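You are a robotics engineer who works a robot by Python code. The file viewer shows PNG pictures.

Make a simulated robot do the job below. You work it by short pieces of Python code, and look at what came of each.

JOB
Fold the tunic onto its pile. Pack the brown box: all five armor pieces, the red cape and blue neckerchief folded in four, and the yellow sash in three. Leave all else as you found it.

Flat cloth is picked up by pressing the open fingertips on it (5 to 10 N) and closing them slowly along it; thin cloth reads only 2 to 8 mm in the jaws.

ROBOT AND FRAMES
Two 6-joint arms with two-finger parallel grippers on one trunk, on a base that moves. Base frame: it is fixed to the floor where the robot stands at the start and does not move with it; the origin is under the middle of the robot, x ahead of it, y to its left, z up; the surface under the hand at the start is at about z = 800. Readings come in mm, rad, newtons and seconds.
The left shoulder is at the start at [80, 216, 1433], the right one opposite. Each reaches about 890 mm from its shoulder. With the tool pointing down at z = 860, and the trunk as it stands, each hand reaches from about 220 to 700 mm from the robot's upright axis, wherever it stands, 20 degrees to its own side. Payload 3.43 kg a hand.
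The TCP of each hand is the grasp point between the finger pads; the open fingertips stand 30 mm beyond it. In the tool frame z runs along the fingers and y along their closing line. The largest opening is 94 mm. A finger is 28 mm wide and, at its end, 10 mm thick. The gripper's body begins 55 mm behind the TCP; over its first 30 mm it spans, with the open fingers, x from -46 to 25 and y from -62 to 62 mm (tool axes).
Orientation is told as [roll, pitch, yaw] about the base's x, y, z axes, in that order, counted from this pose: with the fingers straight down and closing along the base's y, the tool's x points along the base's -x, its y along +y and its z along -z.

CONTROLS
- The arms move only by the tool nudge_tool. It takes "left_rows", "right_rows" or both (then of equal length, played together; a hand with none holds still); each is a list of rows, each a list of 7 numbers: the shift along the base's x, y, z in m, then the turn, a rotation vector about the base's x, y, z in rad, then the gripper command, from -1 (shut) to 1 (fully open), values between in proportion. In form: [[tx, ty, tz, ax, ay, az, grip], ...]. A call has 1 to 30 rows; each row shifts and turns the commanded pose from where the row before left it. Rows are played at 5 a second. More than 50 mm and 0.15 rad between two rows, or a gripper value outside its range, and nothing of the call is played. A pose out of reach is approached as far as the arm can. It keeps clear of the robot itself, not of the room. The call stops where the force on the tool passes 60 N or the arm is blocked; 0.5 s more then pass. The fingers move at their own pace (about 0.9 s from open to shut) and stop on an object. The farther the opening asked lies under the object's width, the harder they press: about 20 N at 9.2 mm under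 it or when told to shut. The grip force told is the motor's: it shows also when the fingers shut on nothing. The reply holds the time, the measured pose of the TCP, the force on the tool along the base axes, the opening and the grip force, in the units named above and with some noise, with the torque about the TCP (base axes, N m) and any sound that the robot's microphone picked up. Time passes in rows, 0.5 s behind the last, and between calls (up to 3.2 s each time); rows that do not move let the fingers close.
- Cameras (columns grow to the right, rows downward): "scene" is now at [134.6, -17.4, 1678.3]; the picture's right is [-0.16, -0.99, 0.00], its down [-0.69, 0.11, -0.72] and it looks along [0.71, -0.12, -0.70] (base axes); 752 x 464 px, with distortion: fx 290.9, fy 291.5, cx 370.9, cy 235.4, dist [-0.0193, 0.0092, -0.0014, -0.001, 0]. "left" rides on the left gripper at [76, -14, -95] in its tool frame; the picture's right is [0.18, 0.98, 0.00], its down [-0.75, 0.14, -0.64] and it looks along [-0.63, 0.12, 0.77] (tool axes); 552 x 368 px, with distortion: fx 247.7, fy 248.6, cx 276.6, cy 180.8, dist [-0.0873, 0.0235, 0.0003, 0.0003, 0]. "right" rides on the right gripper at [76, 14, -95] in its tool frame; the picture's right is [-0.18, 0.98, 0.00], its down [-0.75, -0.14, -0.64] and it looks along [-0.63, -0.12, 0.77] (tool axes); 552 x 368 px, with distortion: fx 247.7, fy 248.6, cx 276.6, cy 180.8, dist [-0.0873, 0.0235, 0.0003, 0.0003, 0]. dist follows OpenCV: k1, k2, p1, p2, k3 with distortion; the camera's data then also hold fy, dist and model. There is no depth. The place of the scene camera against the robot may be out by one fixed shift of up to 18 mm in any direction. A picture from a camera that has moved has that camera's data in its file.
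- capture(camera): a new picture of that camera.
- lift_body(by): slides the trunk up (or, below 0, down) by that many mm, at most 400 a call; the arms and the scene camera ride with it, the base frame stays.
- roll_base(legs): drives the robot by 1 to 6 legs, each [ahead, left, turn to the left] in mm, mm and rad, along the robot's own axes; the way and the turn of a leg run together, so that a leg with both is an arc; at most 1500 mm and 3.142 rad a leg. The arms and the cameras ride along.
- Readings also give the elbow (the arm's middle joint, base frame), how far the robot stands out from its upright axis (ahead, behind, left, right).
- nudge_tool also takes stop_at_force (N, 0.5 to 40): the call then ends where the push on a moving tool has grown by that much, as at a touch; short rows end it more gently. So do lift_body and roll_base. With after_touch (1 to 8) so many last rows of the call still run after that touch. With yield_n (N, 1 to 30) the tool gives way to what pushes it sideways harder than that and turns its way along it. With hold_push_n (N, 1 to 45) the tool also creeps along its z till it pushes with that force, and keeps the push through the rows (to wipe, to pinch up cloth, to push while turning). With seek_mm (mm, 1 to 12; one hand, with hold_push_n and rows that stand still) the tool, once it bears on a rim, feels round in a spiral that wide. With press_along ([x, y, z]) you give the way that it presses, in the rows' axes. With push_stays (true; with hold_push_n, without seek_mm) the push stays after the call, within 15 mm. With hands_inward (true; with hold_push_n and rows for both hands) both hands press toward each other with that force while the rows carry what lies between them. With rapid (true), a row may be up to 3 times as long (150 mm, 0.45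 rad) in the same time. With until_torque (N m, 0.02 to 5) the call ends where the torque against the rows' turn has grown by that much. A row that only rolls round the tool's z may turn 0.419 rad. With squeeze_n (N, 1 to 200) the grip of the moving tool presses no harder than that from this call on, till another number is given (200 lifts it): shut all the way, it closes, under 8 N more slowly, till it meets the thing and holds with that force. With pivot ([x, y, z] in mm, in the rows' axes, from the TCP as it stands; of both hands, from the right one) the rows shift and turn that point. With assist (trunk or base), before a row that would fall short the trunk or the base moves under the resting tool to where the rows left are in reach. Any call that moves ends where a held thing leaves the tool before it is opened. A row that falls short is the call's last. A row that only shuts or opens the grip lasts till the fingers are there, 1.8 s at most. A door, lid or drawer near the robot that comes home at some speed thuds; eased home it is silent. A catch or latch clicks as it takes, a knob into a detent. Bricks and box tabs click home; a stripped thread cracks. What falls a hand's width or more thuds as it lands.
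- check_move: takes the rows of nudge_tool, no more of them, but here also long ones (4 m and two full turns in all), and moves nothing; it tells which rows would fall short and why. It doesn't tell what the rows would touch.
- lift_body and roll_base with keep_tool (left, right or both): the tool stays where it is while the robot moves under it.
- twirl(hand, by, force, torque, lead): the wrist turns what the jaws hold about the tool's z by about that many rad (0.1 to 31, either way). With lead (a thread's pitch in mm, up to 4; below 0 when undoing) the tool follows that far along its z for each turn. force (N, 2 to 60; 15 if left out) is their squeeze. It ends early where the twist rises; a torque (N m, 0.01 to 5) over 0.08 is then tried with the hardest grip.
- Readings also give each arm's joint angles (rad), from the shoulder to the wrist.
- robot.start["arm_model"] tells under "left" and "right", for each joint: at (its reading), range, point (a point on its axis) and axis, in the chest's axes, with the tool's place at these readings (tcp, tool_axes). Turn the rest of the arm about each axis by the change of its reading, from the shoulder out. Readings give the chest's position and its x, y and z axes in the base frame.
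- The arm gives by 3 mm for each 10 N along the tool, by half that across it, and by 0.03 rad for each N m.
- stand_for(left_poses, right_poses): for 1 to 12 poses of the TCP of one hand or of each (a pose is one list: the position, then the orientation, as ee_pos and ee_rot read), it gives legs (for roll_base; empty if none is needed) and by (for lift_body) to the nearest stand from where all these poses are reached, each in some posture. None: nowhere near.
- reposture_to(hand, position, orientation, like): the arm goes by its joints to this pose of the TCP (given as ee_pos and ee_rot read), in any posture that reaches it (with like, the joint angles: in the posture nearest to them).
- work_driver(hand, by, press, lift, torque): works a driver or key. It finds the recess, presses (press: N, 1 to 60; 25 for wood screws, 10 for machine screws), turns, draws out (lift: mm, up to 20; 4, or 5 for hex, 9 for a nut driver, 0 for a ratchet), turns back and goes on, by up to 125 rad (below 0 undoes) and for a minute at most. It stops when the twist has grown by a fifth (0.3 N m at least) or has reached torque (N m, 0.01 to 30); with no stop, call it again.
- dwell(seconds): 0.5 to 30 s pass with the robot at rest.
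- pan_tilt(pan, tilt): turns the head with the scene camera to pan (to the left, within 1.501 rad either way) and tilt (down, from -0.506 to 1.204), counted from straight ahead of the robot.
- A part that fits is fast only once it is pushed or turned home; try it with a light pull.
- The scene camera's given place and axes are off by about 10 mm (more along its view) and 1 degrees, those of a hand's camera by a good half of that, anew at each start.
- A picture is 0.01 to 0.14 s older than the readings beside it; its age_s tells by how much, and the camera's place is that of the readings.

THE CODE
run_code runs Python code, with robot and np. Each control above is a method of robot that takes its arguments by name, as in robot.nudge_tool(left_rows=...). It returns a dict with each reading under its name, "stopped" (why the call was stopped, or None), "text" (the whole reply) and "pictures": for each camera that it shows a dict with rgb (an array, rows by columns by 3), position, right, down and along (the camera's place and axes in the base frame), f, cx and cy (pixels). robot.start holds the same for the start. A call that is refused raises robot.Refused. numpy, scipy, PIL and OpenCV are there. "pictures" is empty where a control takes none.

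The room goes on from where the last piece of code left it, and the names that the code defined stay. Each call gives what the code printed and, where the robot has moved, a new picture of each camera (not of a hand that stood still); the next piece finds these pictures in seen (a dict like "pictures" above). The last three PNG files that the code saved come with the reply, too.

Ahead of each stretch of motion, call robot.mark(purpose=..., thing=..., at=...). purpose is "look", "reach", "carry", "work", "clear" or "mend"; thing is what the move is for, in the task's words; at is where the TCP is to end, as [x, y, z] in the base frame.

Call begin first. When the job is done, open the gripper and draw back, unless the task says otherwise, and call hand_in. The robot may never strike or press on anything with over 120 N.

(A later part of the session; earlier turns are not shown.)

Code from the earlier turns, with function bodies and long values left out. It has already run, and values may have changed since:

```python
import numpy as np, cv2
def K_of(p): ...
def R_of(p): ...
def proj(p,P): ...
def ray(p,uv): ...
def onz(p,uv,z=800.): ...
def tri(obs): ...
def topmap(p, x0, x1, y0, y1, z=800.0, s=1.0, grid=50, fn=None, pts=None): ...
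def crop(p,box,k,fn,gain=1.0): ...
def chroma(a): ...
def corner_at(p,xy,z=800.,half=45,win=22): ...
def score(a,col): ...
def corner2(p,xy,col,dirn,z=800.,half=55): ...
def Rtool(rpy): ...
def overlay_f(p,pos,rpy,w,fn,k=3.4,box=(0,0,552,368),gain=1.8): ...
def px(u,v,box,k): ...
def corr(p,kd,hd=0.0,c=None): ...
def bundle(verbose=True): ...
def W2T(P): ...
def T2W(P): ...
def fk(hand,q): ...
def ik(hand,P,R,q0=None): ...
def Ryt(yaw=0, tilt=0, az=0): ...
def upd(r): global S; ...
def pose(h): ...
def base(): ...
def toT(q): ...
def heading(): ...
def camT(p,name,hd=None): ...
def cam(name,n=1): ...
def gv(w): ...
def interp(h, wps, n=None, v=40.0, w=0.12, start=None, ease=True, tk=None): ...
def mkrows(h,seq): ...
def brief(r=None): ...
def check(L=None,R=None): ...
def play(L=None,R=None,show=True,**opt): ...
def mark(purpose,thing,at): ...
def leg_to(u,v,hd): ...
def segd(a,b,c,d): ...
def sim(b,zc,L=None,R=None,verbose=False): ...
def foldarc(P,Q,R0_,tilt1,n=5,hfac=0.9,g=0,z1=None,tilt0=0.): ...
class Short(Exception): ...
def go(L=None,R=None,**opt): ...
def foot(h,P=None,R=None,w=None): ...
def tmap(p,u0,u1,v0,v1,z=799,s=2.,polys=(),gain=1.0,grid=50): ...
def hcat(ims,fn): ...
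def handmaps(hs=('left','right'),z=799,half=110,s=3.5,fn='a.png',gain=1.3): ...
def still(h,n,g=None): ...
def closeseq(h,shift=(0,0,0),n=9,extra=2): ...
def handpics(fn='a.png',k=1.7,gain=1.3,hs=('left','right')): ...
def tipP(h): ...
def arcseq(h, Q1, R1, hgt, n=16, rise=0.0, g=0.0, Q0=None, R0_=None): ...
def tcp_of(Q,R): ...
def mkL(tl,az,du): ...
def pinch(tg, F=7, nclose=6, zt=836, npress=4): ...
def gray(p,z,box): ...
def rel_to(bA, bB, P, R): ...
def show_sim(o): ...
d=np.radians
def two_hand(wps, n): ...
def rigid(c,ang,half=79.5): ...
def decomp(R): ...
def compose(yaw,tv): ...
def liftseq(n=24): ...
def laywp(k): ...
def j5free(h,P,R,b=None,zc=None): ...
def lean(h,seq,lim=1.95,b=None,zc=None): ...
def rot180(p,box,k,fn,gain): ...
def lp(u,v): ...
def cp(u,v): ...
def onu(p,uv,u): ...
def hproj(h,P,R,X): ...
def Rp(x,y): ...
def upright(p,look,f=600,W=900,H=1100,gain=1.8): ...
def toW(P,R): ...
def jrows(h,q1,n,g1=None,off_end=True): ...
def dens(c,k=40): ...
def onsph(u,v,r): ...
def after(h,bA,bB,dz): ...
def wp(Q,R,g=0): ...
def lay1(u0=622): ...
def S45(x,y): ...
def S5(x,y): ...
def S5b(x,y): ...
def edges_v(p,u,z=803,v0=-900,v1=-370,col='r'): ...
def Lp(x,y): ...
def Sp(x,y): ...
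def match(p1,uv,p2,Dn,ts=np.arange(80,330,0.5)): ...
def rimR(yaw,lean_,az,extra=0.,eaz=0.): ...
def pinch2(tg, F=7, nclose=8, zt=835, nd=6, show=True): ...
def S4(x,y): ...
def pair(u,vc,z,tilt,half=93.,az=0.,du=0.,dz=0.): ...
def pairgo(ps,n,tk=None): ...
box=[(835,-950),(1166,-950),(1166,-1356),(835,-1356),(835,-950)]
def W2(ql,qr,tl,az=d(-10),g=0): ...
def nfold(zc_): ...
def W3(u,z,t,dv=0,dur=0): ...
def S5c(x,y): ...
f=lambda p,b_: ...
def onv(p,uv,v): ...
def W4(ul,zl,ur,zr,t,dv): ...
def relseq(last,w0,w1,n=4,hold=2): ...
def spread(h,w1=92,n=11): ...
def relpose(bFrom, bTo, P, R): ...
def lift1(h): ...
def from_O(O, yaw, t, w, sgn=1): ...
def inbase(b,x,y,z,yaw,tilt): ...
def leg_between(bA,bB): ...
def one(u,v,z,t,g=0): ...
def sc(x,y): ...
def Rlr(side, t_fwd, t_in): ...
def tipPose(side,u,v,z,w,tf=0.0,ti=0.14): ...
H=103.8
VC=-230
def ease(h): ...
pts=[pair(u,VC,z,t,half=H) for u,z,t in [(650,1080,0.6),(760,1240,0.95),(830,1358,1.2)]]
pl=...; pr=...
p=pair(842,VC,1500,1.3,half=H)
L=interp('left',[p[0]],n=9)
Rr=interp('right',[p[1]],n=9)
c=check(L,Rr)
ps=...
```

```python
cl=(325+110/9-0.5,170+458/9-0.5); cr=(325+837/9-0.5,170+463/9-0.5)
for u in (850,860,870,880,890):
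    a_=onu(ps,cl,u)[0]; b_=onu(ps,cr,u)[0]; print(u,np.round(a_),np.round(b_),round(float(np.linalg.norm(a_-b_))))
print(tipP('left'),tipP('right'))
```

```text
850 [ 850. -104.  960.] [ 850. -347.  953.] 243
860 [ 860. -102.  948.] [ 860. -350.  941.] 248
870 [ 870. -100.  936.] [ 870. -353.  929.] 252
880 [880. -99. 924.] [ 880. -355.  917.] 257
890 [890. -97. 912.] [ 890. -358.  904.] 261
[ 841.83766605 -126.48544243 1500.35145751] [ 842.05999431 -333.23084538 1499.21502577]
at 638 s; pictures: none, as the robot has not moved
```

```python
mark('carry','yellow sash',[935,-1245,1505])
upd(robot.roll_base(legs=[leg_to(297,-1000,d(-12))])); brief()
ps=cam('scene',3)
tmap(ps,780,1220,-1400,-900,z=820,s=2.2,gain=1.7,grid=50,polys=[box]).save('a.png')
print(tipP('left'),tipP('right'))
```

```text
t=643.0 stopped=None base=[298.497, -1001.603, -0.208] chest z=1415.5
 left: P=[956.5, -1038.5, 1506.2] z=[0.94, -0.19, -0.27] y=[0.27, -0.05, 0.96] F=[1.7, 0.7, -1.9] w=2.7 gf=19.7 q=[-0.304, 0.995, 0.0, 2.054, -0.307, -1.756, -1.541]
 right: P=[916.0, -1241.3, 1505.4] z=[0.95, -0.19, -0.27] y=[-0.26, 0.05, -0.96] F=[-2.8, 2.1, 0.4] w=2.7 gf=19.8 q=[-0.278, 0.991, 0.0, 2.058, -0.257, -1.751, -1.546]
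[  977.26045964 -1042.68414107  1500.25145751] [  936.78169557 -1245.3994638   1499.51503754]
at 643 s; pictures: scene, right, left, a.png
```

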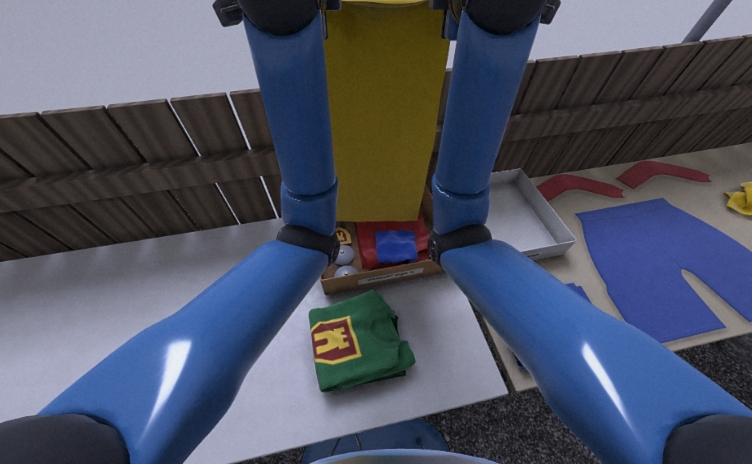

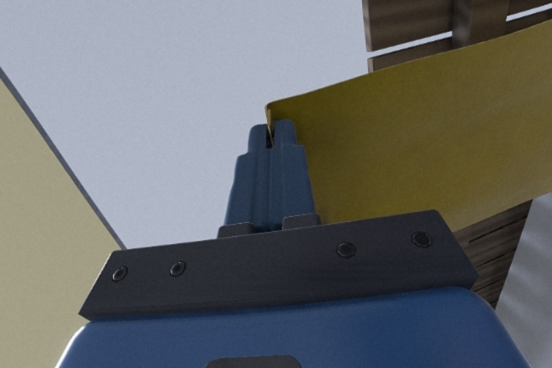

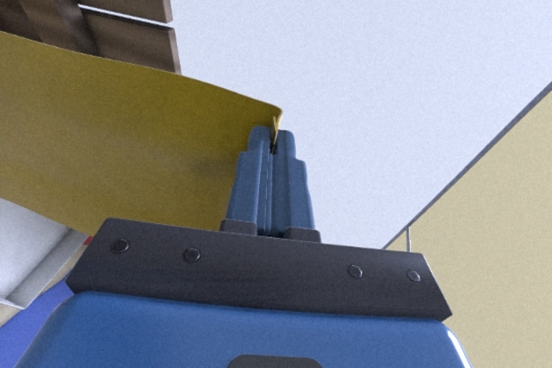

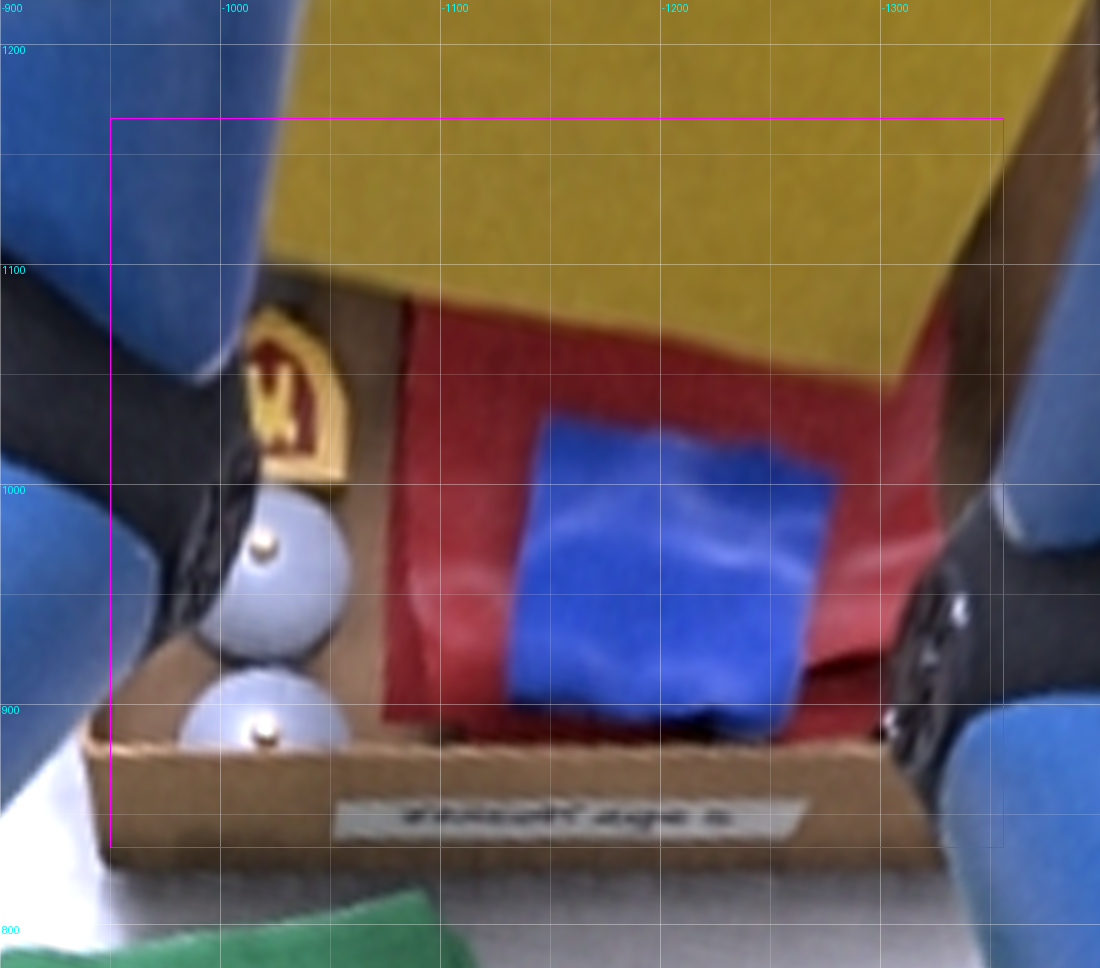

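```python
VB=-1204
Rm=Ryt(d(-90-4),1.27,d(-4))
def pairR(u,vc,z,t,rot):
    c_,s_=np.cos(rot),np.sin(rot)
    return (wp(np.array([u-H*s_,vc+H*c_,z]),Ryt(d(-90)+rot,t,rot)),wp(np.array([u+H*s_,vc-H*c_,z]),Ryt(d(90)+rot,t,rot)))
pts=[pairR(1010,-1188,1490,1.28,d(-4)),pairR(1044,VB,1445,1.24,0),pairR(1056,VB,1393,1.2,0)]
L=interp('left',[p[0] for p in pts],n=15); Rr=interp('right',[p[1] for p in pts],n=15)
print([round(float(np.linalg.norm(x[0]-y[0])),1) for x,y in zip(L,Rr)])
c=check(L,Rr); print(c)
if c.startswith('every'):
    mark('carry','yellow sash',Rr[-1][0]); go(L,Rr)
    ps=cam('scene',3)
    crop(ps,(320,150,470,290),7,'a.png',1.7)
    tmap(ps,780,1220,-1400,-900,z=830,s=2.2,gain=1.7,grid=50,polys=[box]).save('b.png')
    print(tipP('left'),tipP('right'))
```

```text
[206.2, 205.2, 204.2, 203.7, 203.7, 204.0, 204.0, 204.5, 205.7, 207.3, 207.7, 207.7, 207.6, 207.6, 207.6]
every row is in reach
t=649.1 stopped=None base=[298.491, -1001.503, -0.208] chest z=1415.5
 left: P=[1035.4, -1099.4, 1402.0] z=[0.93, -0.0, -0.36] y=[0.36, 0.0, 0.93] F=[1.9, -0.3, -0.8] w=2.7 gf=20.2 q=[-0.398, 0.929, 0.0, 1.649, -0.562, -1.468, -1.257]
 right: P=[1035.0, -1307.4, 1402.0] z=[0.93, 0.0, -0.36] y=[-0.36, -0.01, -0.93] F=[-1.2, 3.4, 1.2] w=2.7 gf=19.9 q=[-0.056, 0.932, 0.0, 1.637, 0.147, -1.37, -1.662]
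 left joints allow a turn about the tool's z of: [1.745, -4.189] | right joints allow a turn about the tool's z of: [4.538, -1.222]
[ 1055.88400468 -1099.40800056  1394.00769247] [ 1055.49546905 -1307.38651396  1394.11031102]
at 649 s; pictures: scene, right, left, a.png, b.png
```

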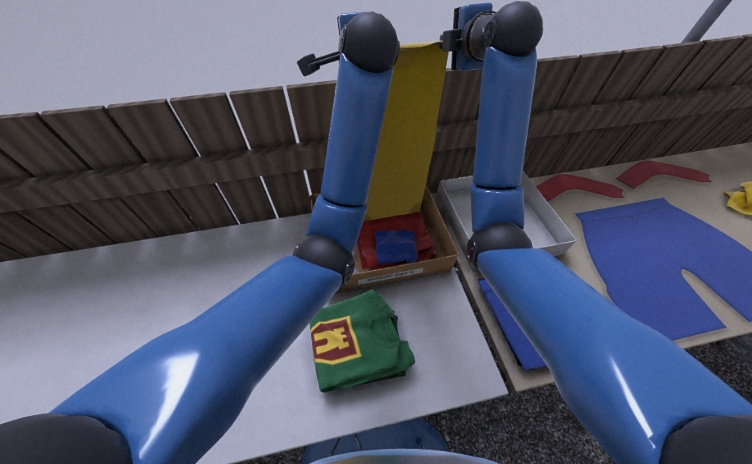

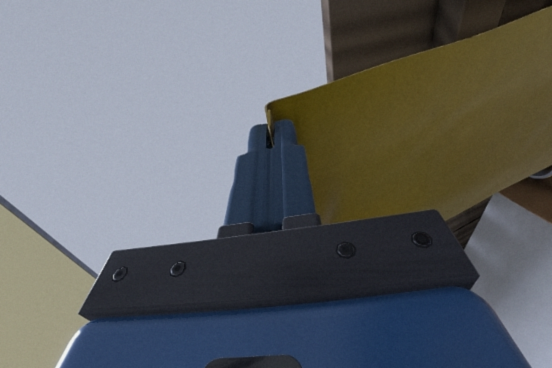

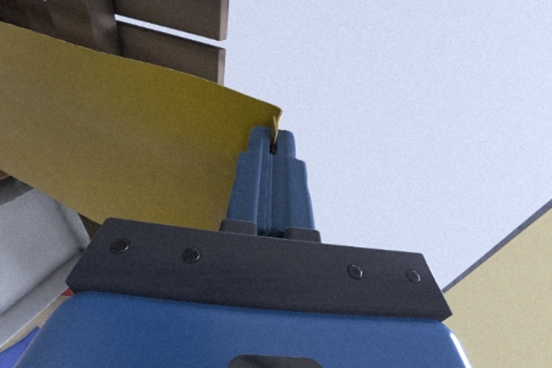

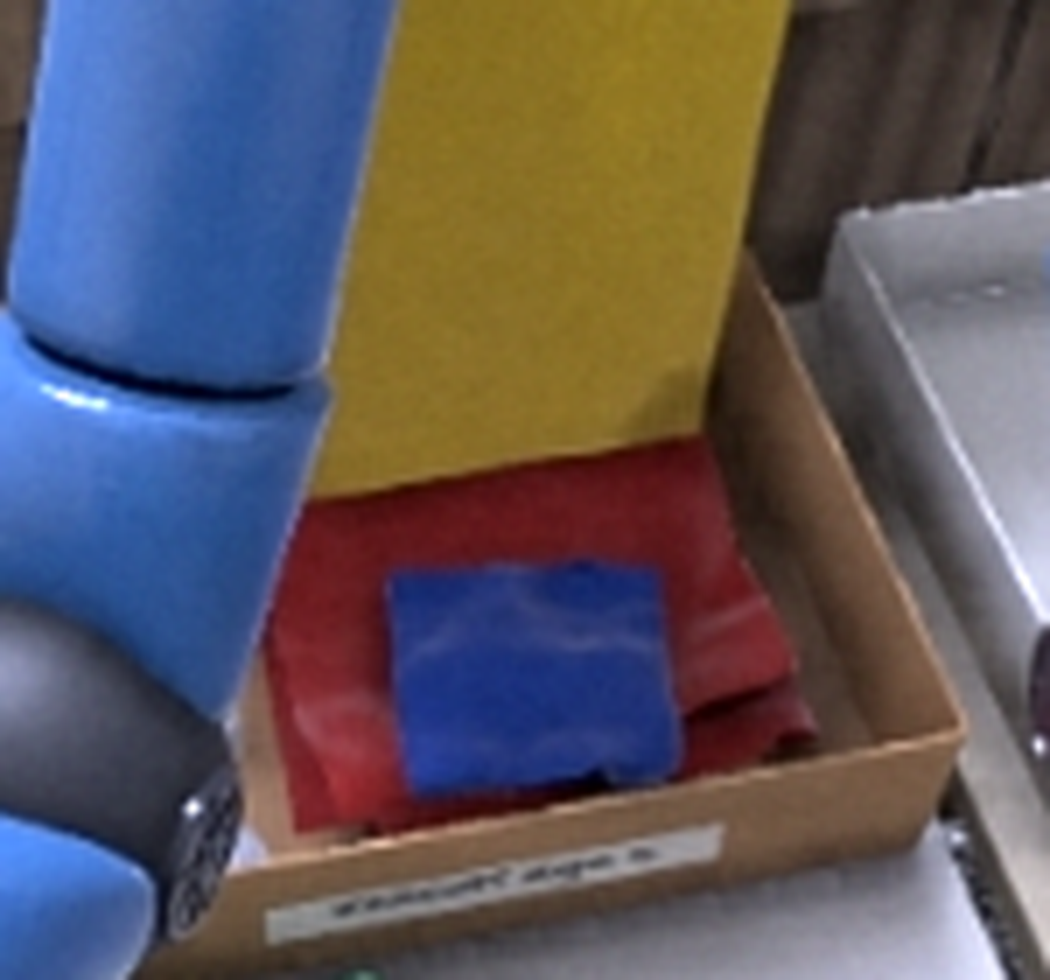

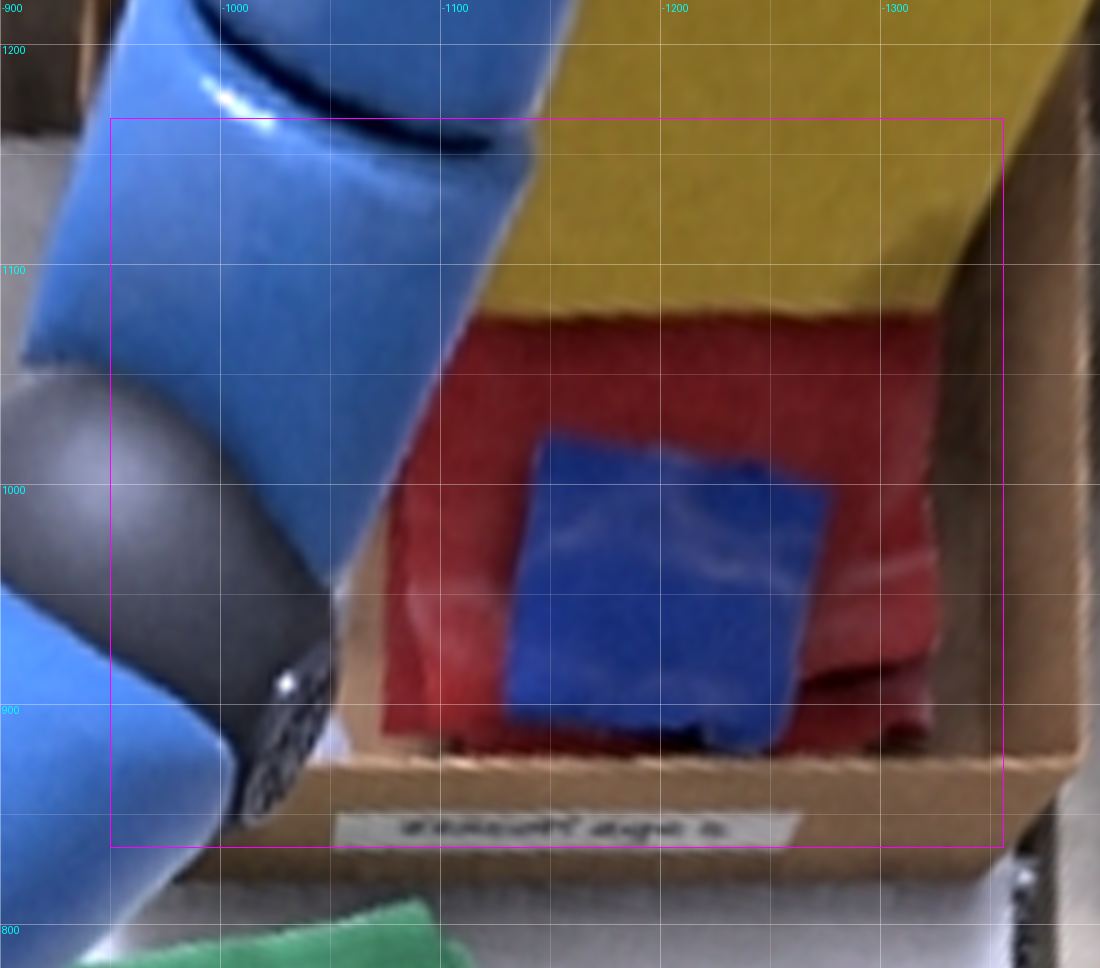

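```python
pts=[pair(u,VB,z,t,half=H) for u,z,t in [(1054,1380,1.19),(1020,1361,1.16),(940,1285,1.04),(861,1207,0.92)]]
L=interp('left',[p[0] for p in pts],n=20); Rr=interp('right',[p[1] for p in pts],n=20)
print([tuple(np.round((x[0]+22*x[1][:,2])[[0,2]]).astype(int).tolist()) for x in Rr])
c=check(L,Rr); print(c)
if c.startswith('every'):
    mark('work','yellow sash',Rr[-1][0]); go(L,Rr)
    ps=cam('scene',3); pl=cam('left',3); pr=cam('right',3)
    handpics('a.png',k=1.7,gain=1.5)
    crop(ps,(310,150,470,300),6,'b.png',1.7)
```

```text
[(1055, 1386), (1052, 1376), (1039, 1369), (1023, 1363), (1011, 1355), (1000, 1345), (989, 1335), (979, 1325), (968, 1314), (958, 1303), (947, 1292), (937, 1282), (926, 1271), (915, 1261), (905, 1251), (894, 1240), (884, 1230), (873, 1219), (865, 1211), (861, 1207)]
every row is in reach
t=654.6 stopped=None base=[298.491, -1001.503, -0.208] chest z=1415.5
 left: P=[843.1, -1100.4, 1220.6] z=[0.8, 0.0, -0.6] y=[0.6, -0.01, 0.8] F=[2.1, -0.6, -1.1] w=2.7 gf=20.0 q=[-0.644, 0.426, 0.0, 2.126, -0.665, -1.782, -1.136]
 right: P=[843.3, -1307.7, 1221.2] z=[0.79, 0.0, -0.61] y=[-0.61, 0.01, -0.79] F=[-0.6, 2.5, 1.3] w=2.7 gf=20.4 q=[0.017, 0.367, 0.0, 2.246, 0.185, -1.705, -1.677]
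 left joints allow a turn about the tool's z of: [1.745, -4.014] | right joints allow a turn about the tool's z of: [4.538, -1.222]
at 655 s; pictures: scene, right, left, a.png, b.png
```

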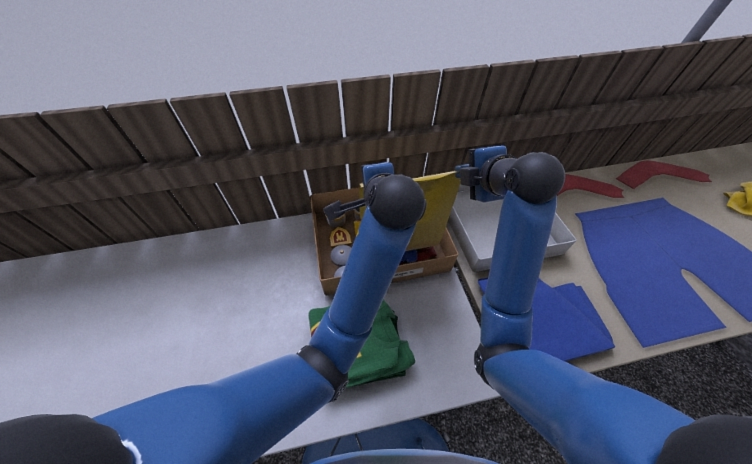

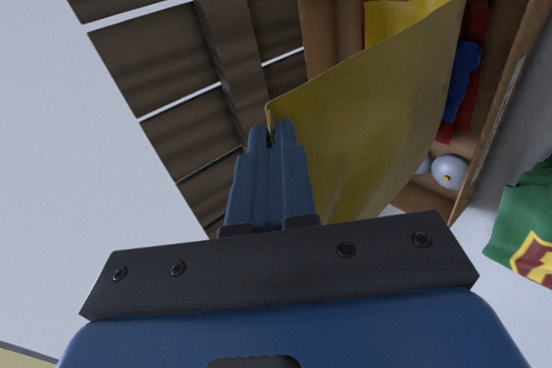

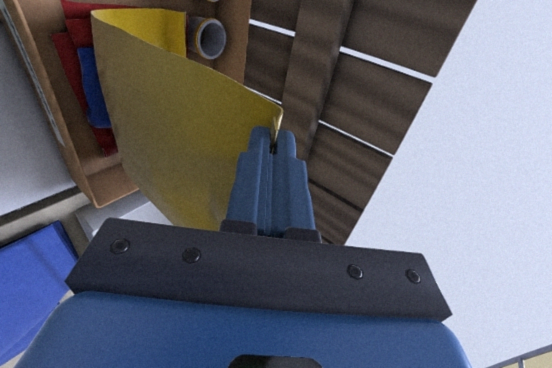

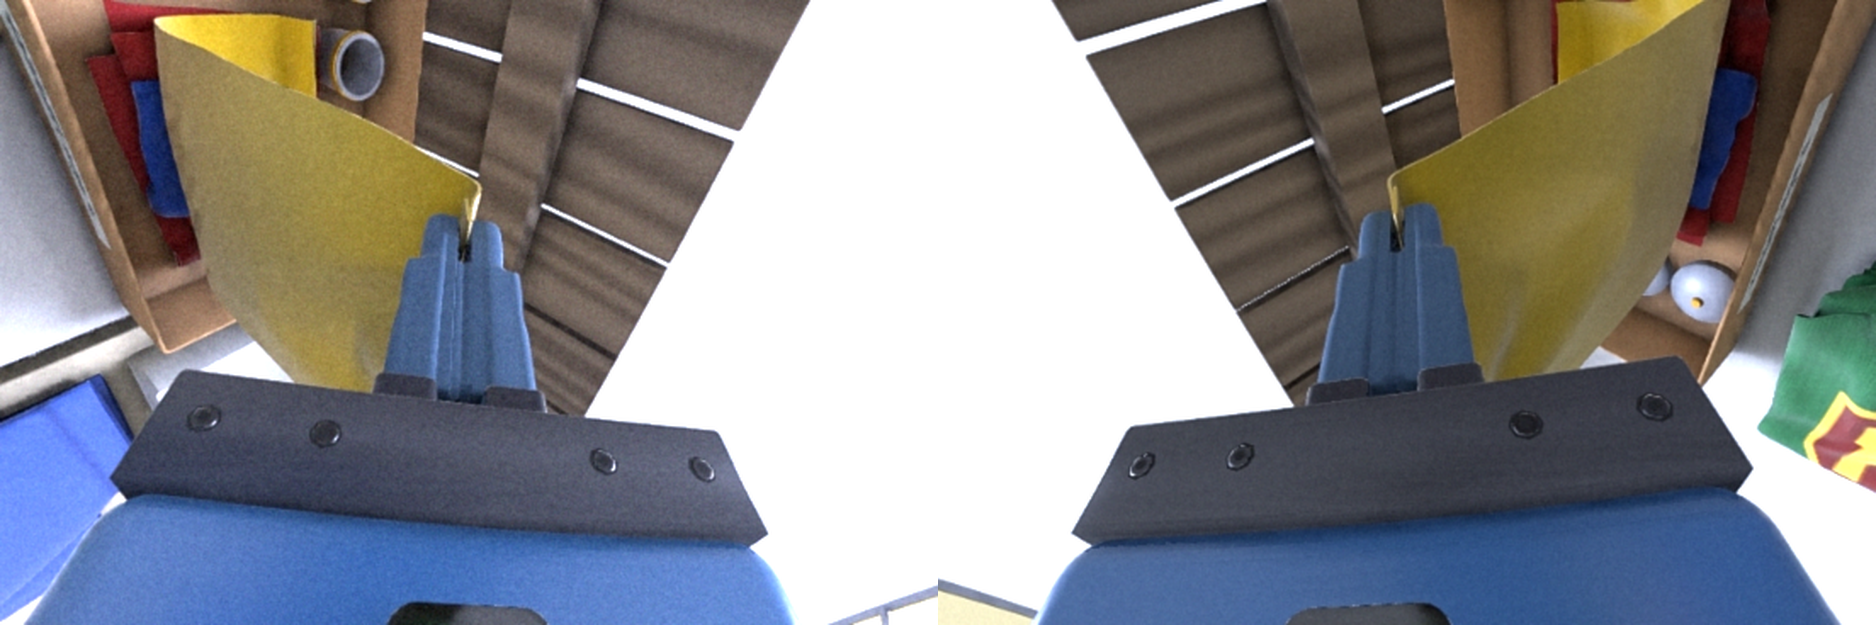

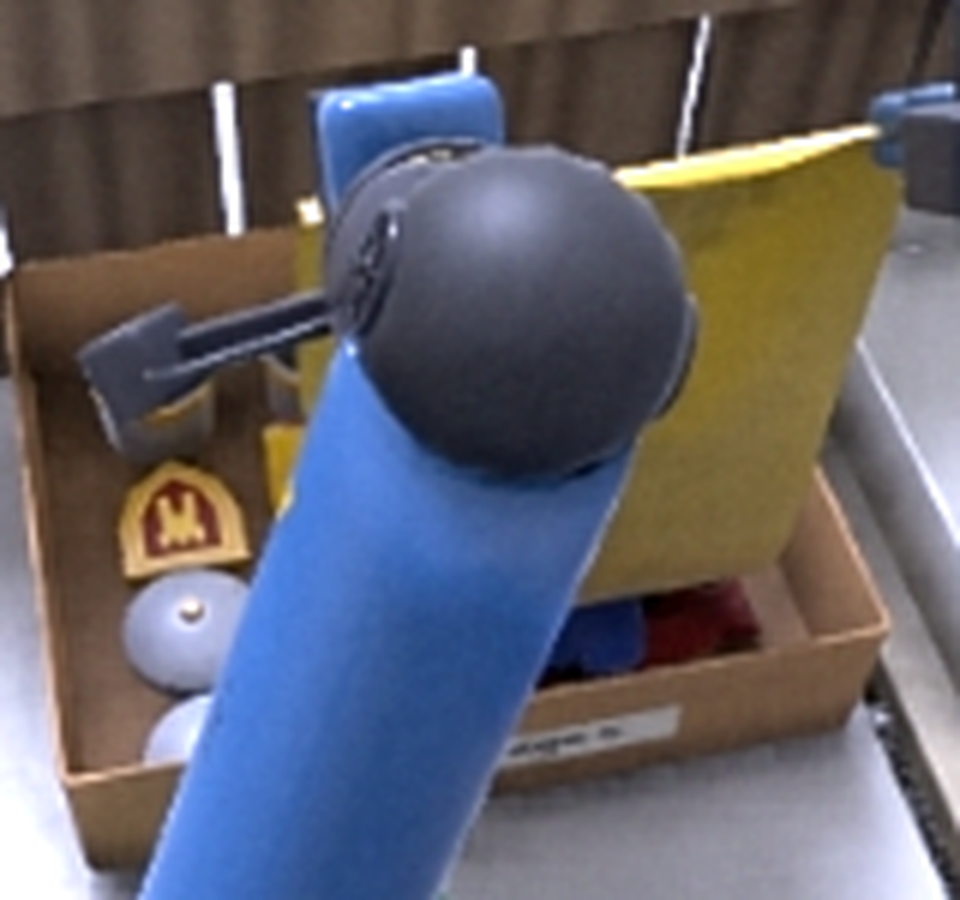

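```python
crop(pl,(60,0,300,130),6,'a.png',1.5)
prof=[(281,110),(250,89),(200,64),(150,42),(120,28),(100,19),(92,13),(100,10),(130,9),(160,9),(185,12)]
pts3=[onv(pl,q,-1079)[0] for q in prof]
print([tuple(np.round(p[[0,2]]).astype(int).tolist()) for p in pts3])
print('hem',onz(pl,(185,12),816),onz(pl,(186,55),816),onz(pr,(364,1),816),onz(pr,(364,45),816))
profR=[(267,103),(300,85),(350,59),(400,32),(430,14),(450,1)]
print([tuple(np.round(onv(pr,q,-1329)[0][[0,2]]).astype(int).tolist()) for q in profR])
print(pl['position'],tipP('left'))
```

```text
[(878, 1199), (887, 1167), (892, 1111), (894, 1039), (897, 977), (899, 928), (906, 890), (926, 866), (975, 850), (1030, 839), (1062, 861)]
hem [[ 1095.66749252 -1085.34801608   816.        ]] [[ 1095.23199148 -1162.33868937   816.        ]] [[ 1094.47894558 -1323.02841008   816.        ]] [[ 1094.55357569 -1246.56861827   816.        ]]
[(877, 1197), (879, 1169), (881, 1119), (888, 1044), (897, 973), (908, 905)]
[  761.49716282 -1021.72647516  1271.64217526] [  860.67273784 -1100.35280338  1207.35996336]
at 655 s; pictures: a.png
```

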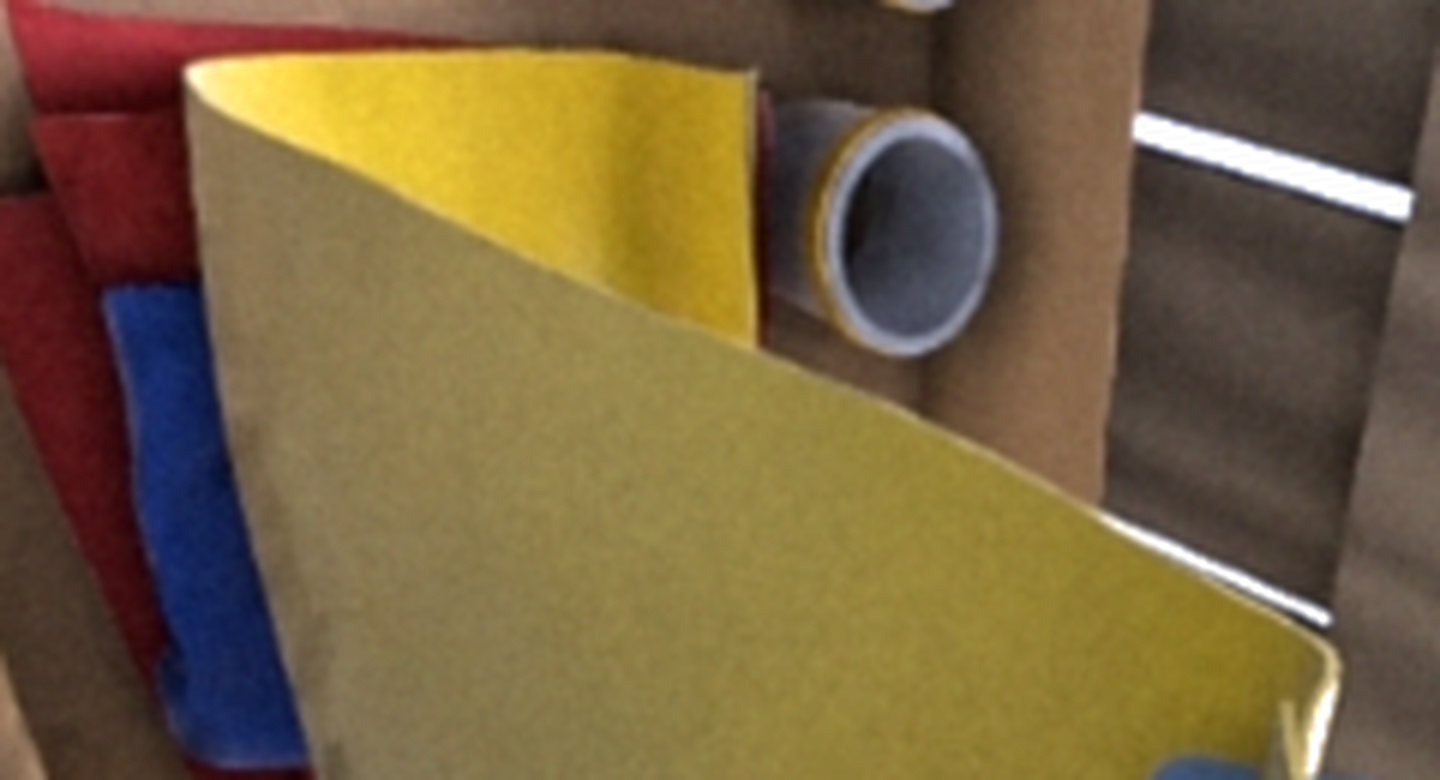

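```python
pl=cam('left',8); pr=cam('right',8); ps=cam('scene',8)
crop(pl,(140,0,210,70),14,'a.png',1.4); crop(pr,(340,0,430,60),12,'b.png',1.4); crop(ps,(340,200,375,245),20,'c.png',1.6)
print(tri([(pl,(185.3,11.3)),(ps,(353.8,220.8))]))
```

```text
(array([ 1092.26344526, -1083.26996336,   821.40551802]), [array([-0.1, -0.1]), array([ 0., -0.])])
at 655 s; pictures: a.png, b.png, c.png
```

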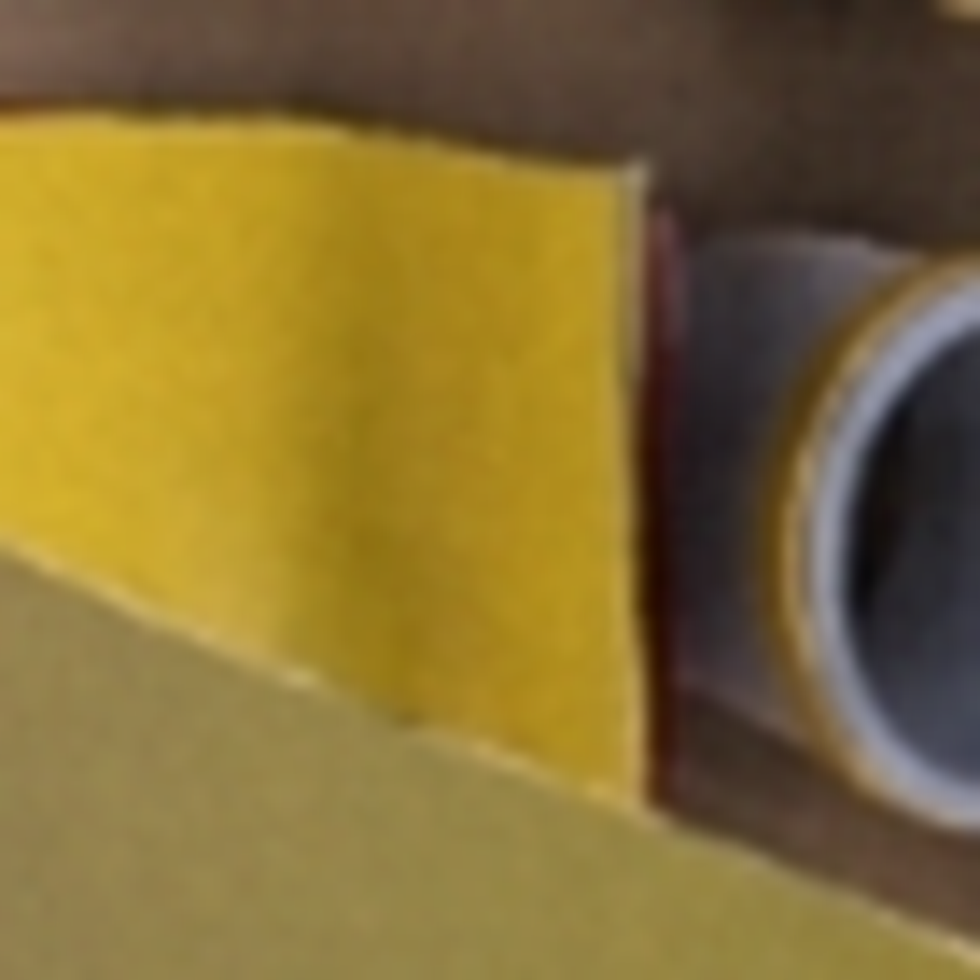

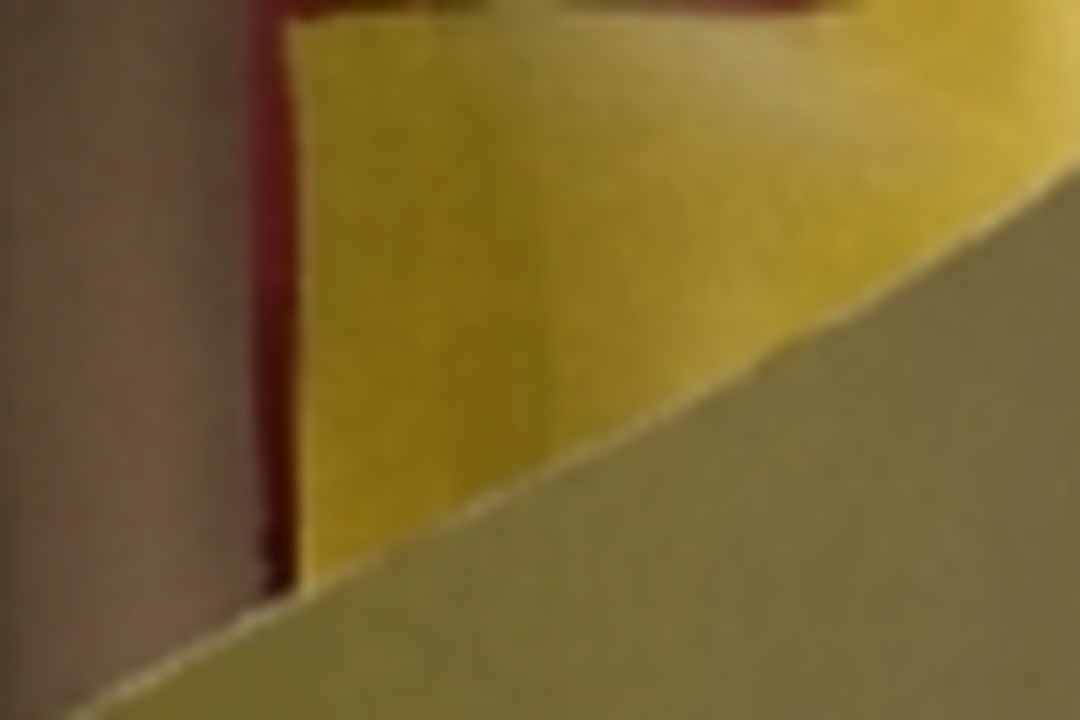

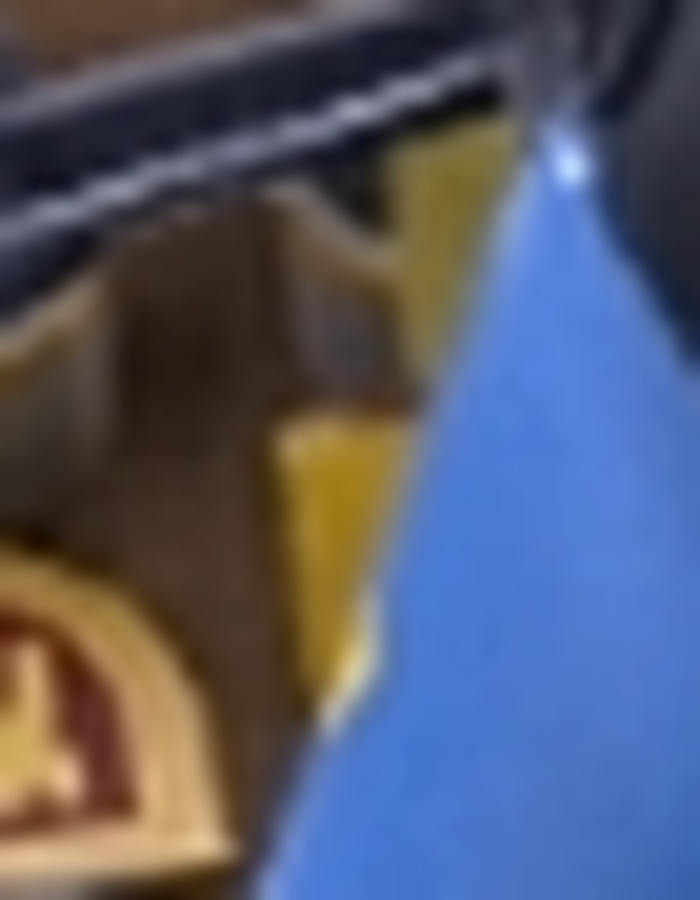

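```python
from PIL import Image, ImageDraw
def vmap(p,v,u0,u1,z0,z1,s=2.0,gain=1.5):
    uu,zz=np.meshgrid(np.arange(u0,u1,1/s),np.arange(z1,z0,-1/s))
    P3=np.stack([uu.ravel(),np.full(uu.size,v),zz.ravel()],1)
    q=np.array(proj(p,P3)).reshape(-1,2).astype(np.float32)
    import cv2
    im=cv2.remap(np.clip(p['rgb'].astype(np.float32)*gain,0,255).astype(np.uint8),q[:,0].reshape(uu.shape),q[:,1].reshape(uu.shape),cv2.INTER_CUBIC)
    im=Image.fromarray(im); dr=ImageDraw.Draw(im)
    for u in range(int(np.ceil(u0/50)*50),u1,50): dr.line([((u-u0)*s,0),((u-u0)*s,im.height)],fill=(0,255,255),width=1); dr.text(((u-u0)*s+2,2),str(u),fill=(0,255,255))
    for z in range(int(np.ceil(z0/50)*50),z1,50): dr.line([(0,(z1-z)*s),(im.width,(z1-z)*s)],fill=(0,255,255),width=1); dr.text((2,(z1-z)*s+2),str(z),fill=(0,255,255))
    return im
hcat([vmap(pr,-1081,820,1120,790,1230,2.2),vmap(pl,-1328,820,1120,790,1230,2.2),vmap(ps,-1328,820,1120,790,1230,2.2)],'a.png')
```

```text
at 655 s; pictures: a.png
```

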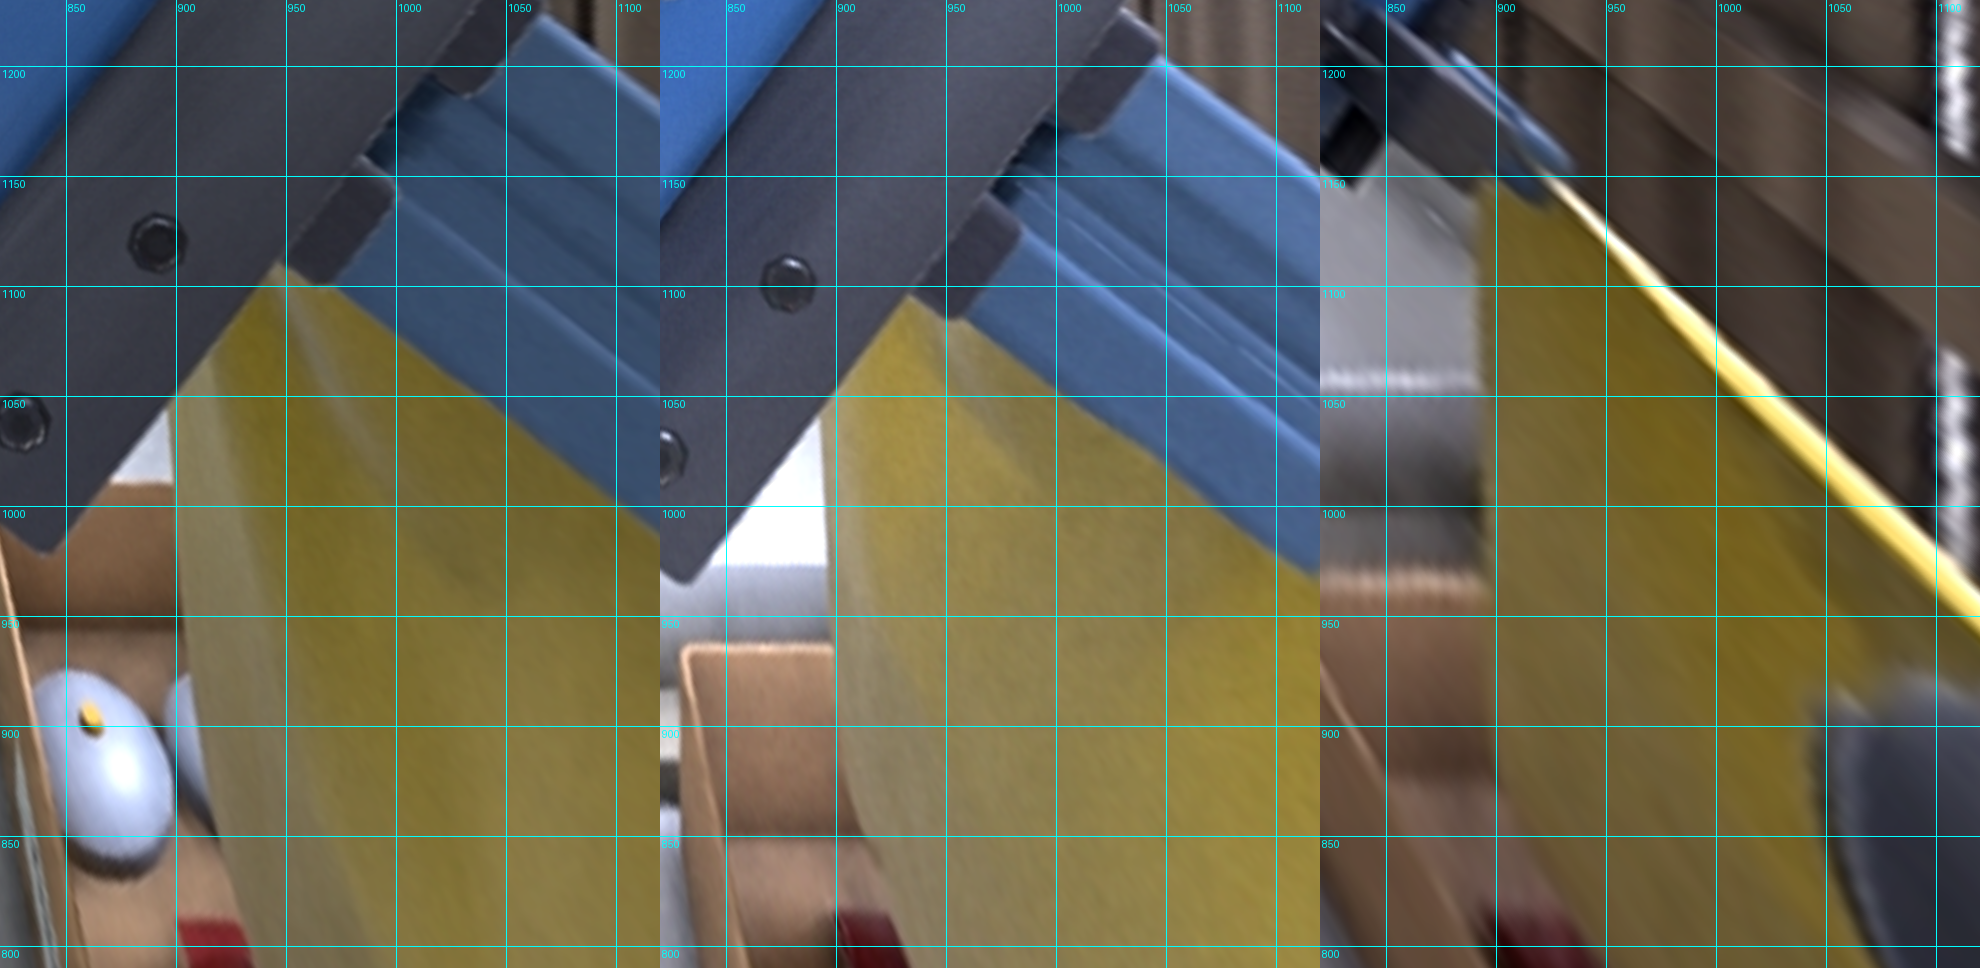

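```python
pts=[pair(u,VB,z,t,half=H) for u,z,t in [(915,1153,0.9),(1000,1075,0.87),(1076,1004,0.85)]]
L=interp('left',[p[0] for p in pts],n=18); Rr=interp('right',[p[1] for p in pts],n=18)
c=check(L,Rr); print(c)
if c.startswith('every'):
    mark('work','yellow sash',Rr[-1][0]); go(L,Rr)
    ps=cam('scene',4); pl=cam('left',4); pr=cam('right',4)
    handpics('a.png',k=1.7,gain=1.5)
    tmap(ps,780,1220,-1400,-950,z=835,s=2.2,gain=1.7,grid=50,polys=[box]).save('b.png')
    hcat([vmap(pr,-1081,850,1170,790,1050,2.8),vmap(pl,-1328,850,1170,790,1050,2.8)],'c.png')
```

```text
every row is in reach
t=659.2 stopped=None base=[298.491, -1001.503, -0.208] chest z=1415.5
 left: P=[1059.7, -1099.4, 1018.7] z=[0.75, -0.01, -0.66] y=[0.66, 0.0, 0.75] F=[1.3, -0.1, 0.3] w=2.7 gf=20.1 q=[-0.333, 0.635, 0.0, 1.079, -0.473, -0.997, -0.918]
 right: P=[1059.2, -1308.2, 1018.1] z=[0.75, 0.0, -0.66] y=[-0.66, -0.0, -0.75] F=[-0.7, 1.4, 0.3] w=2.7 gf=20.1 q=[-0.07, 0.681, 0.0, 0.991, 0.143, -0.829, -1.761]
 left joints allow a turn about the tool's z of: [2.094, -3.84] | right joints allow a turn about the tool's z of: [4.712, -1.222]
at 660 s; pictures: scene, right, left, a.png, b.png, c.png
```

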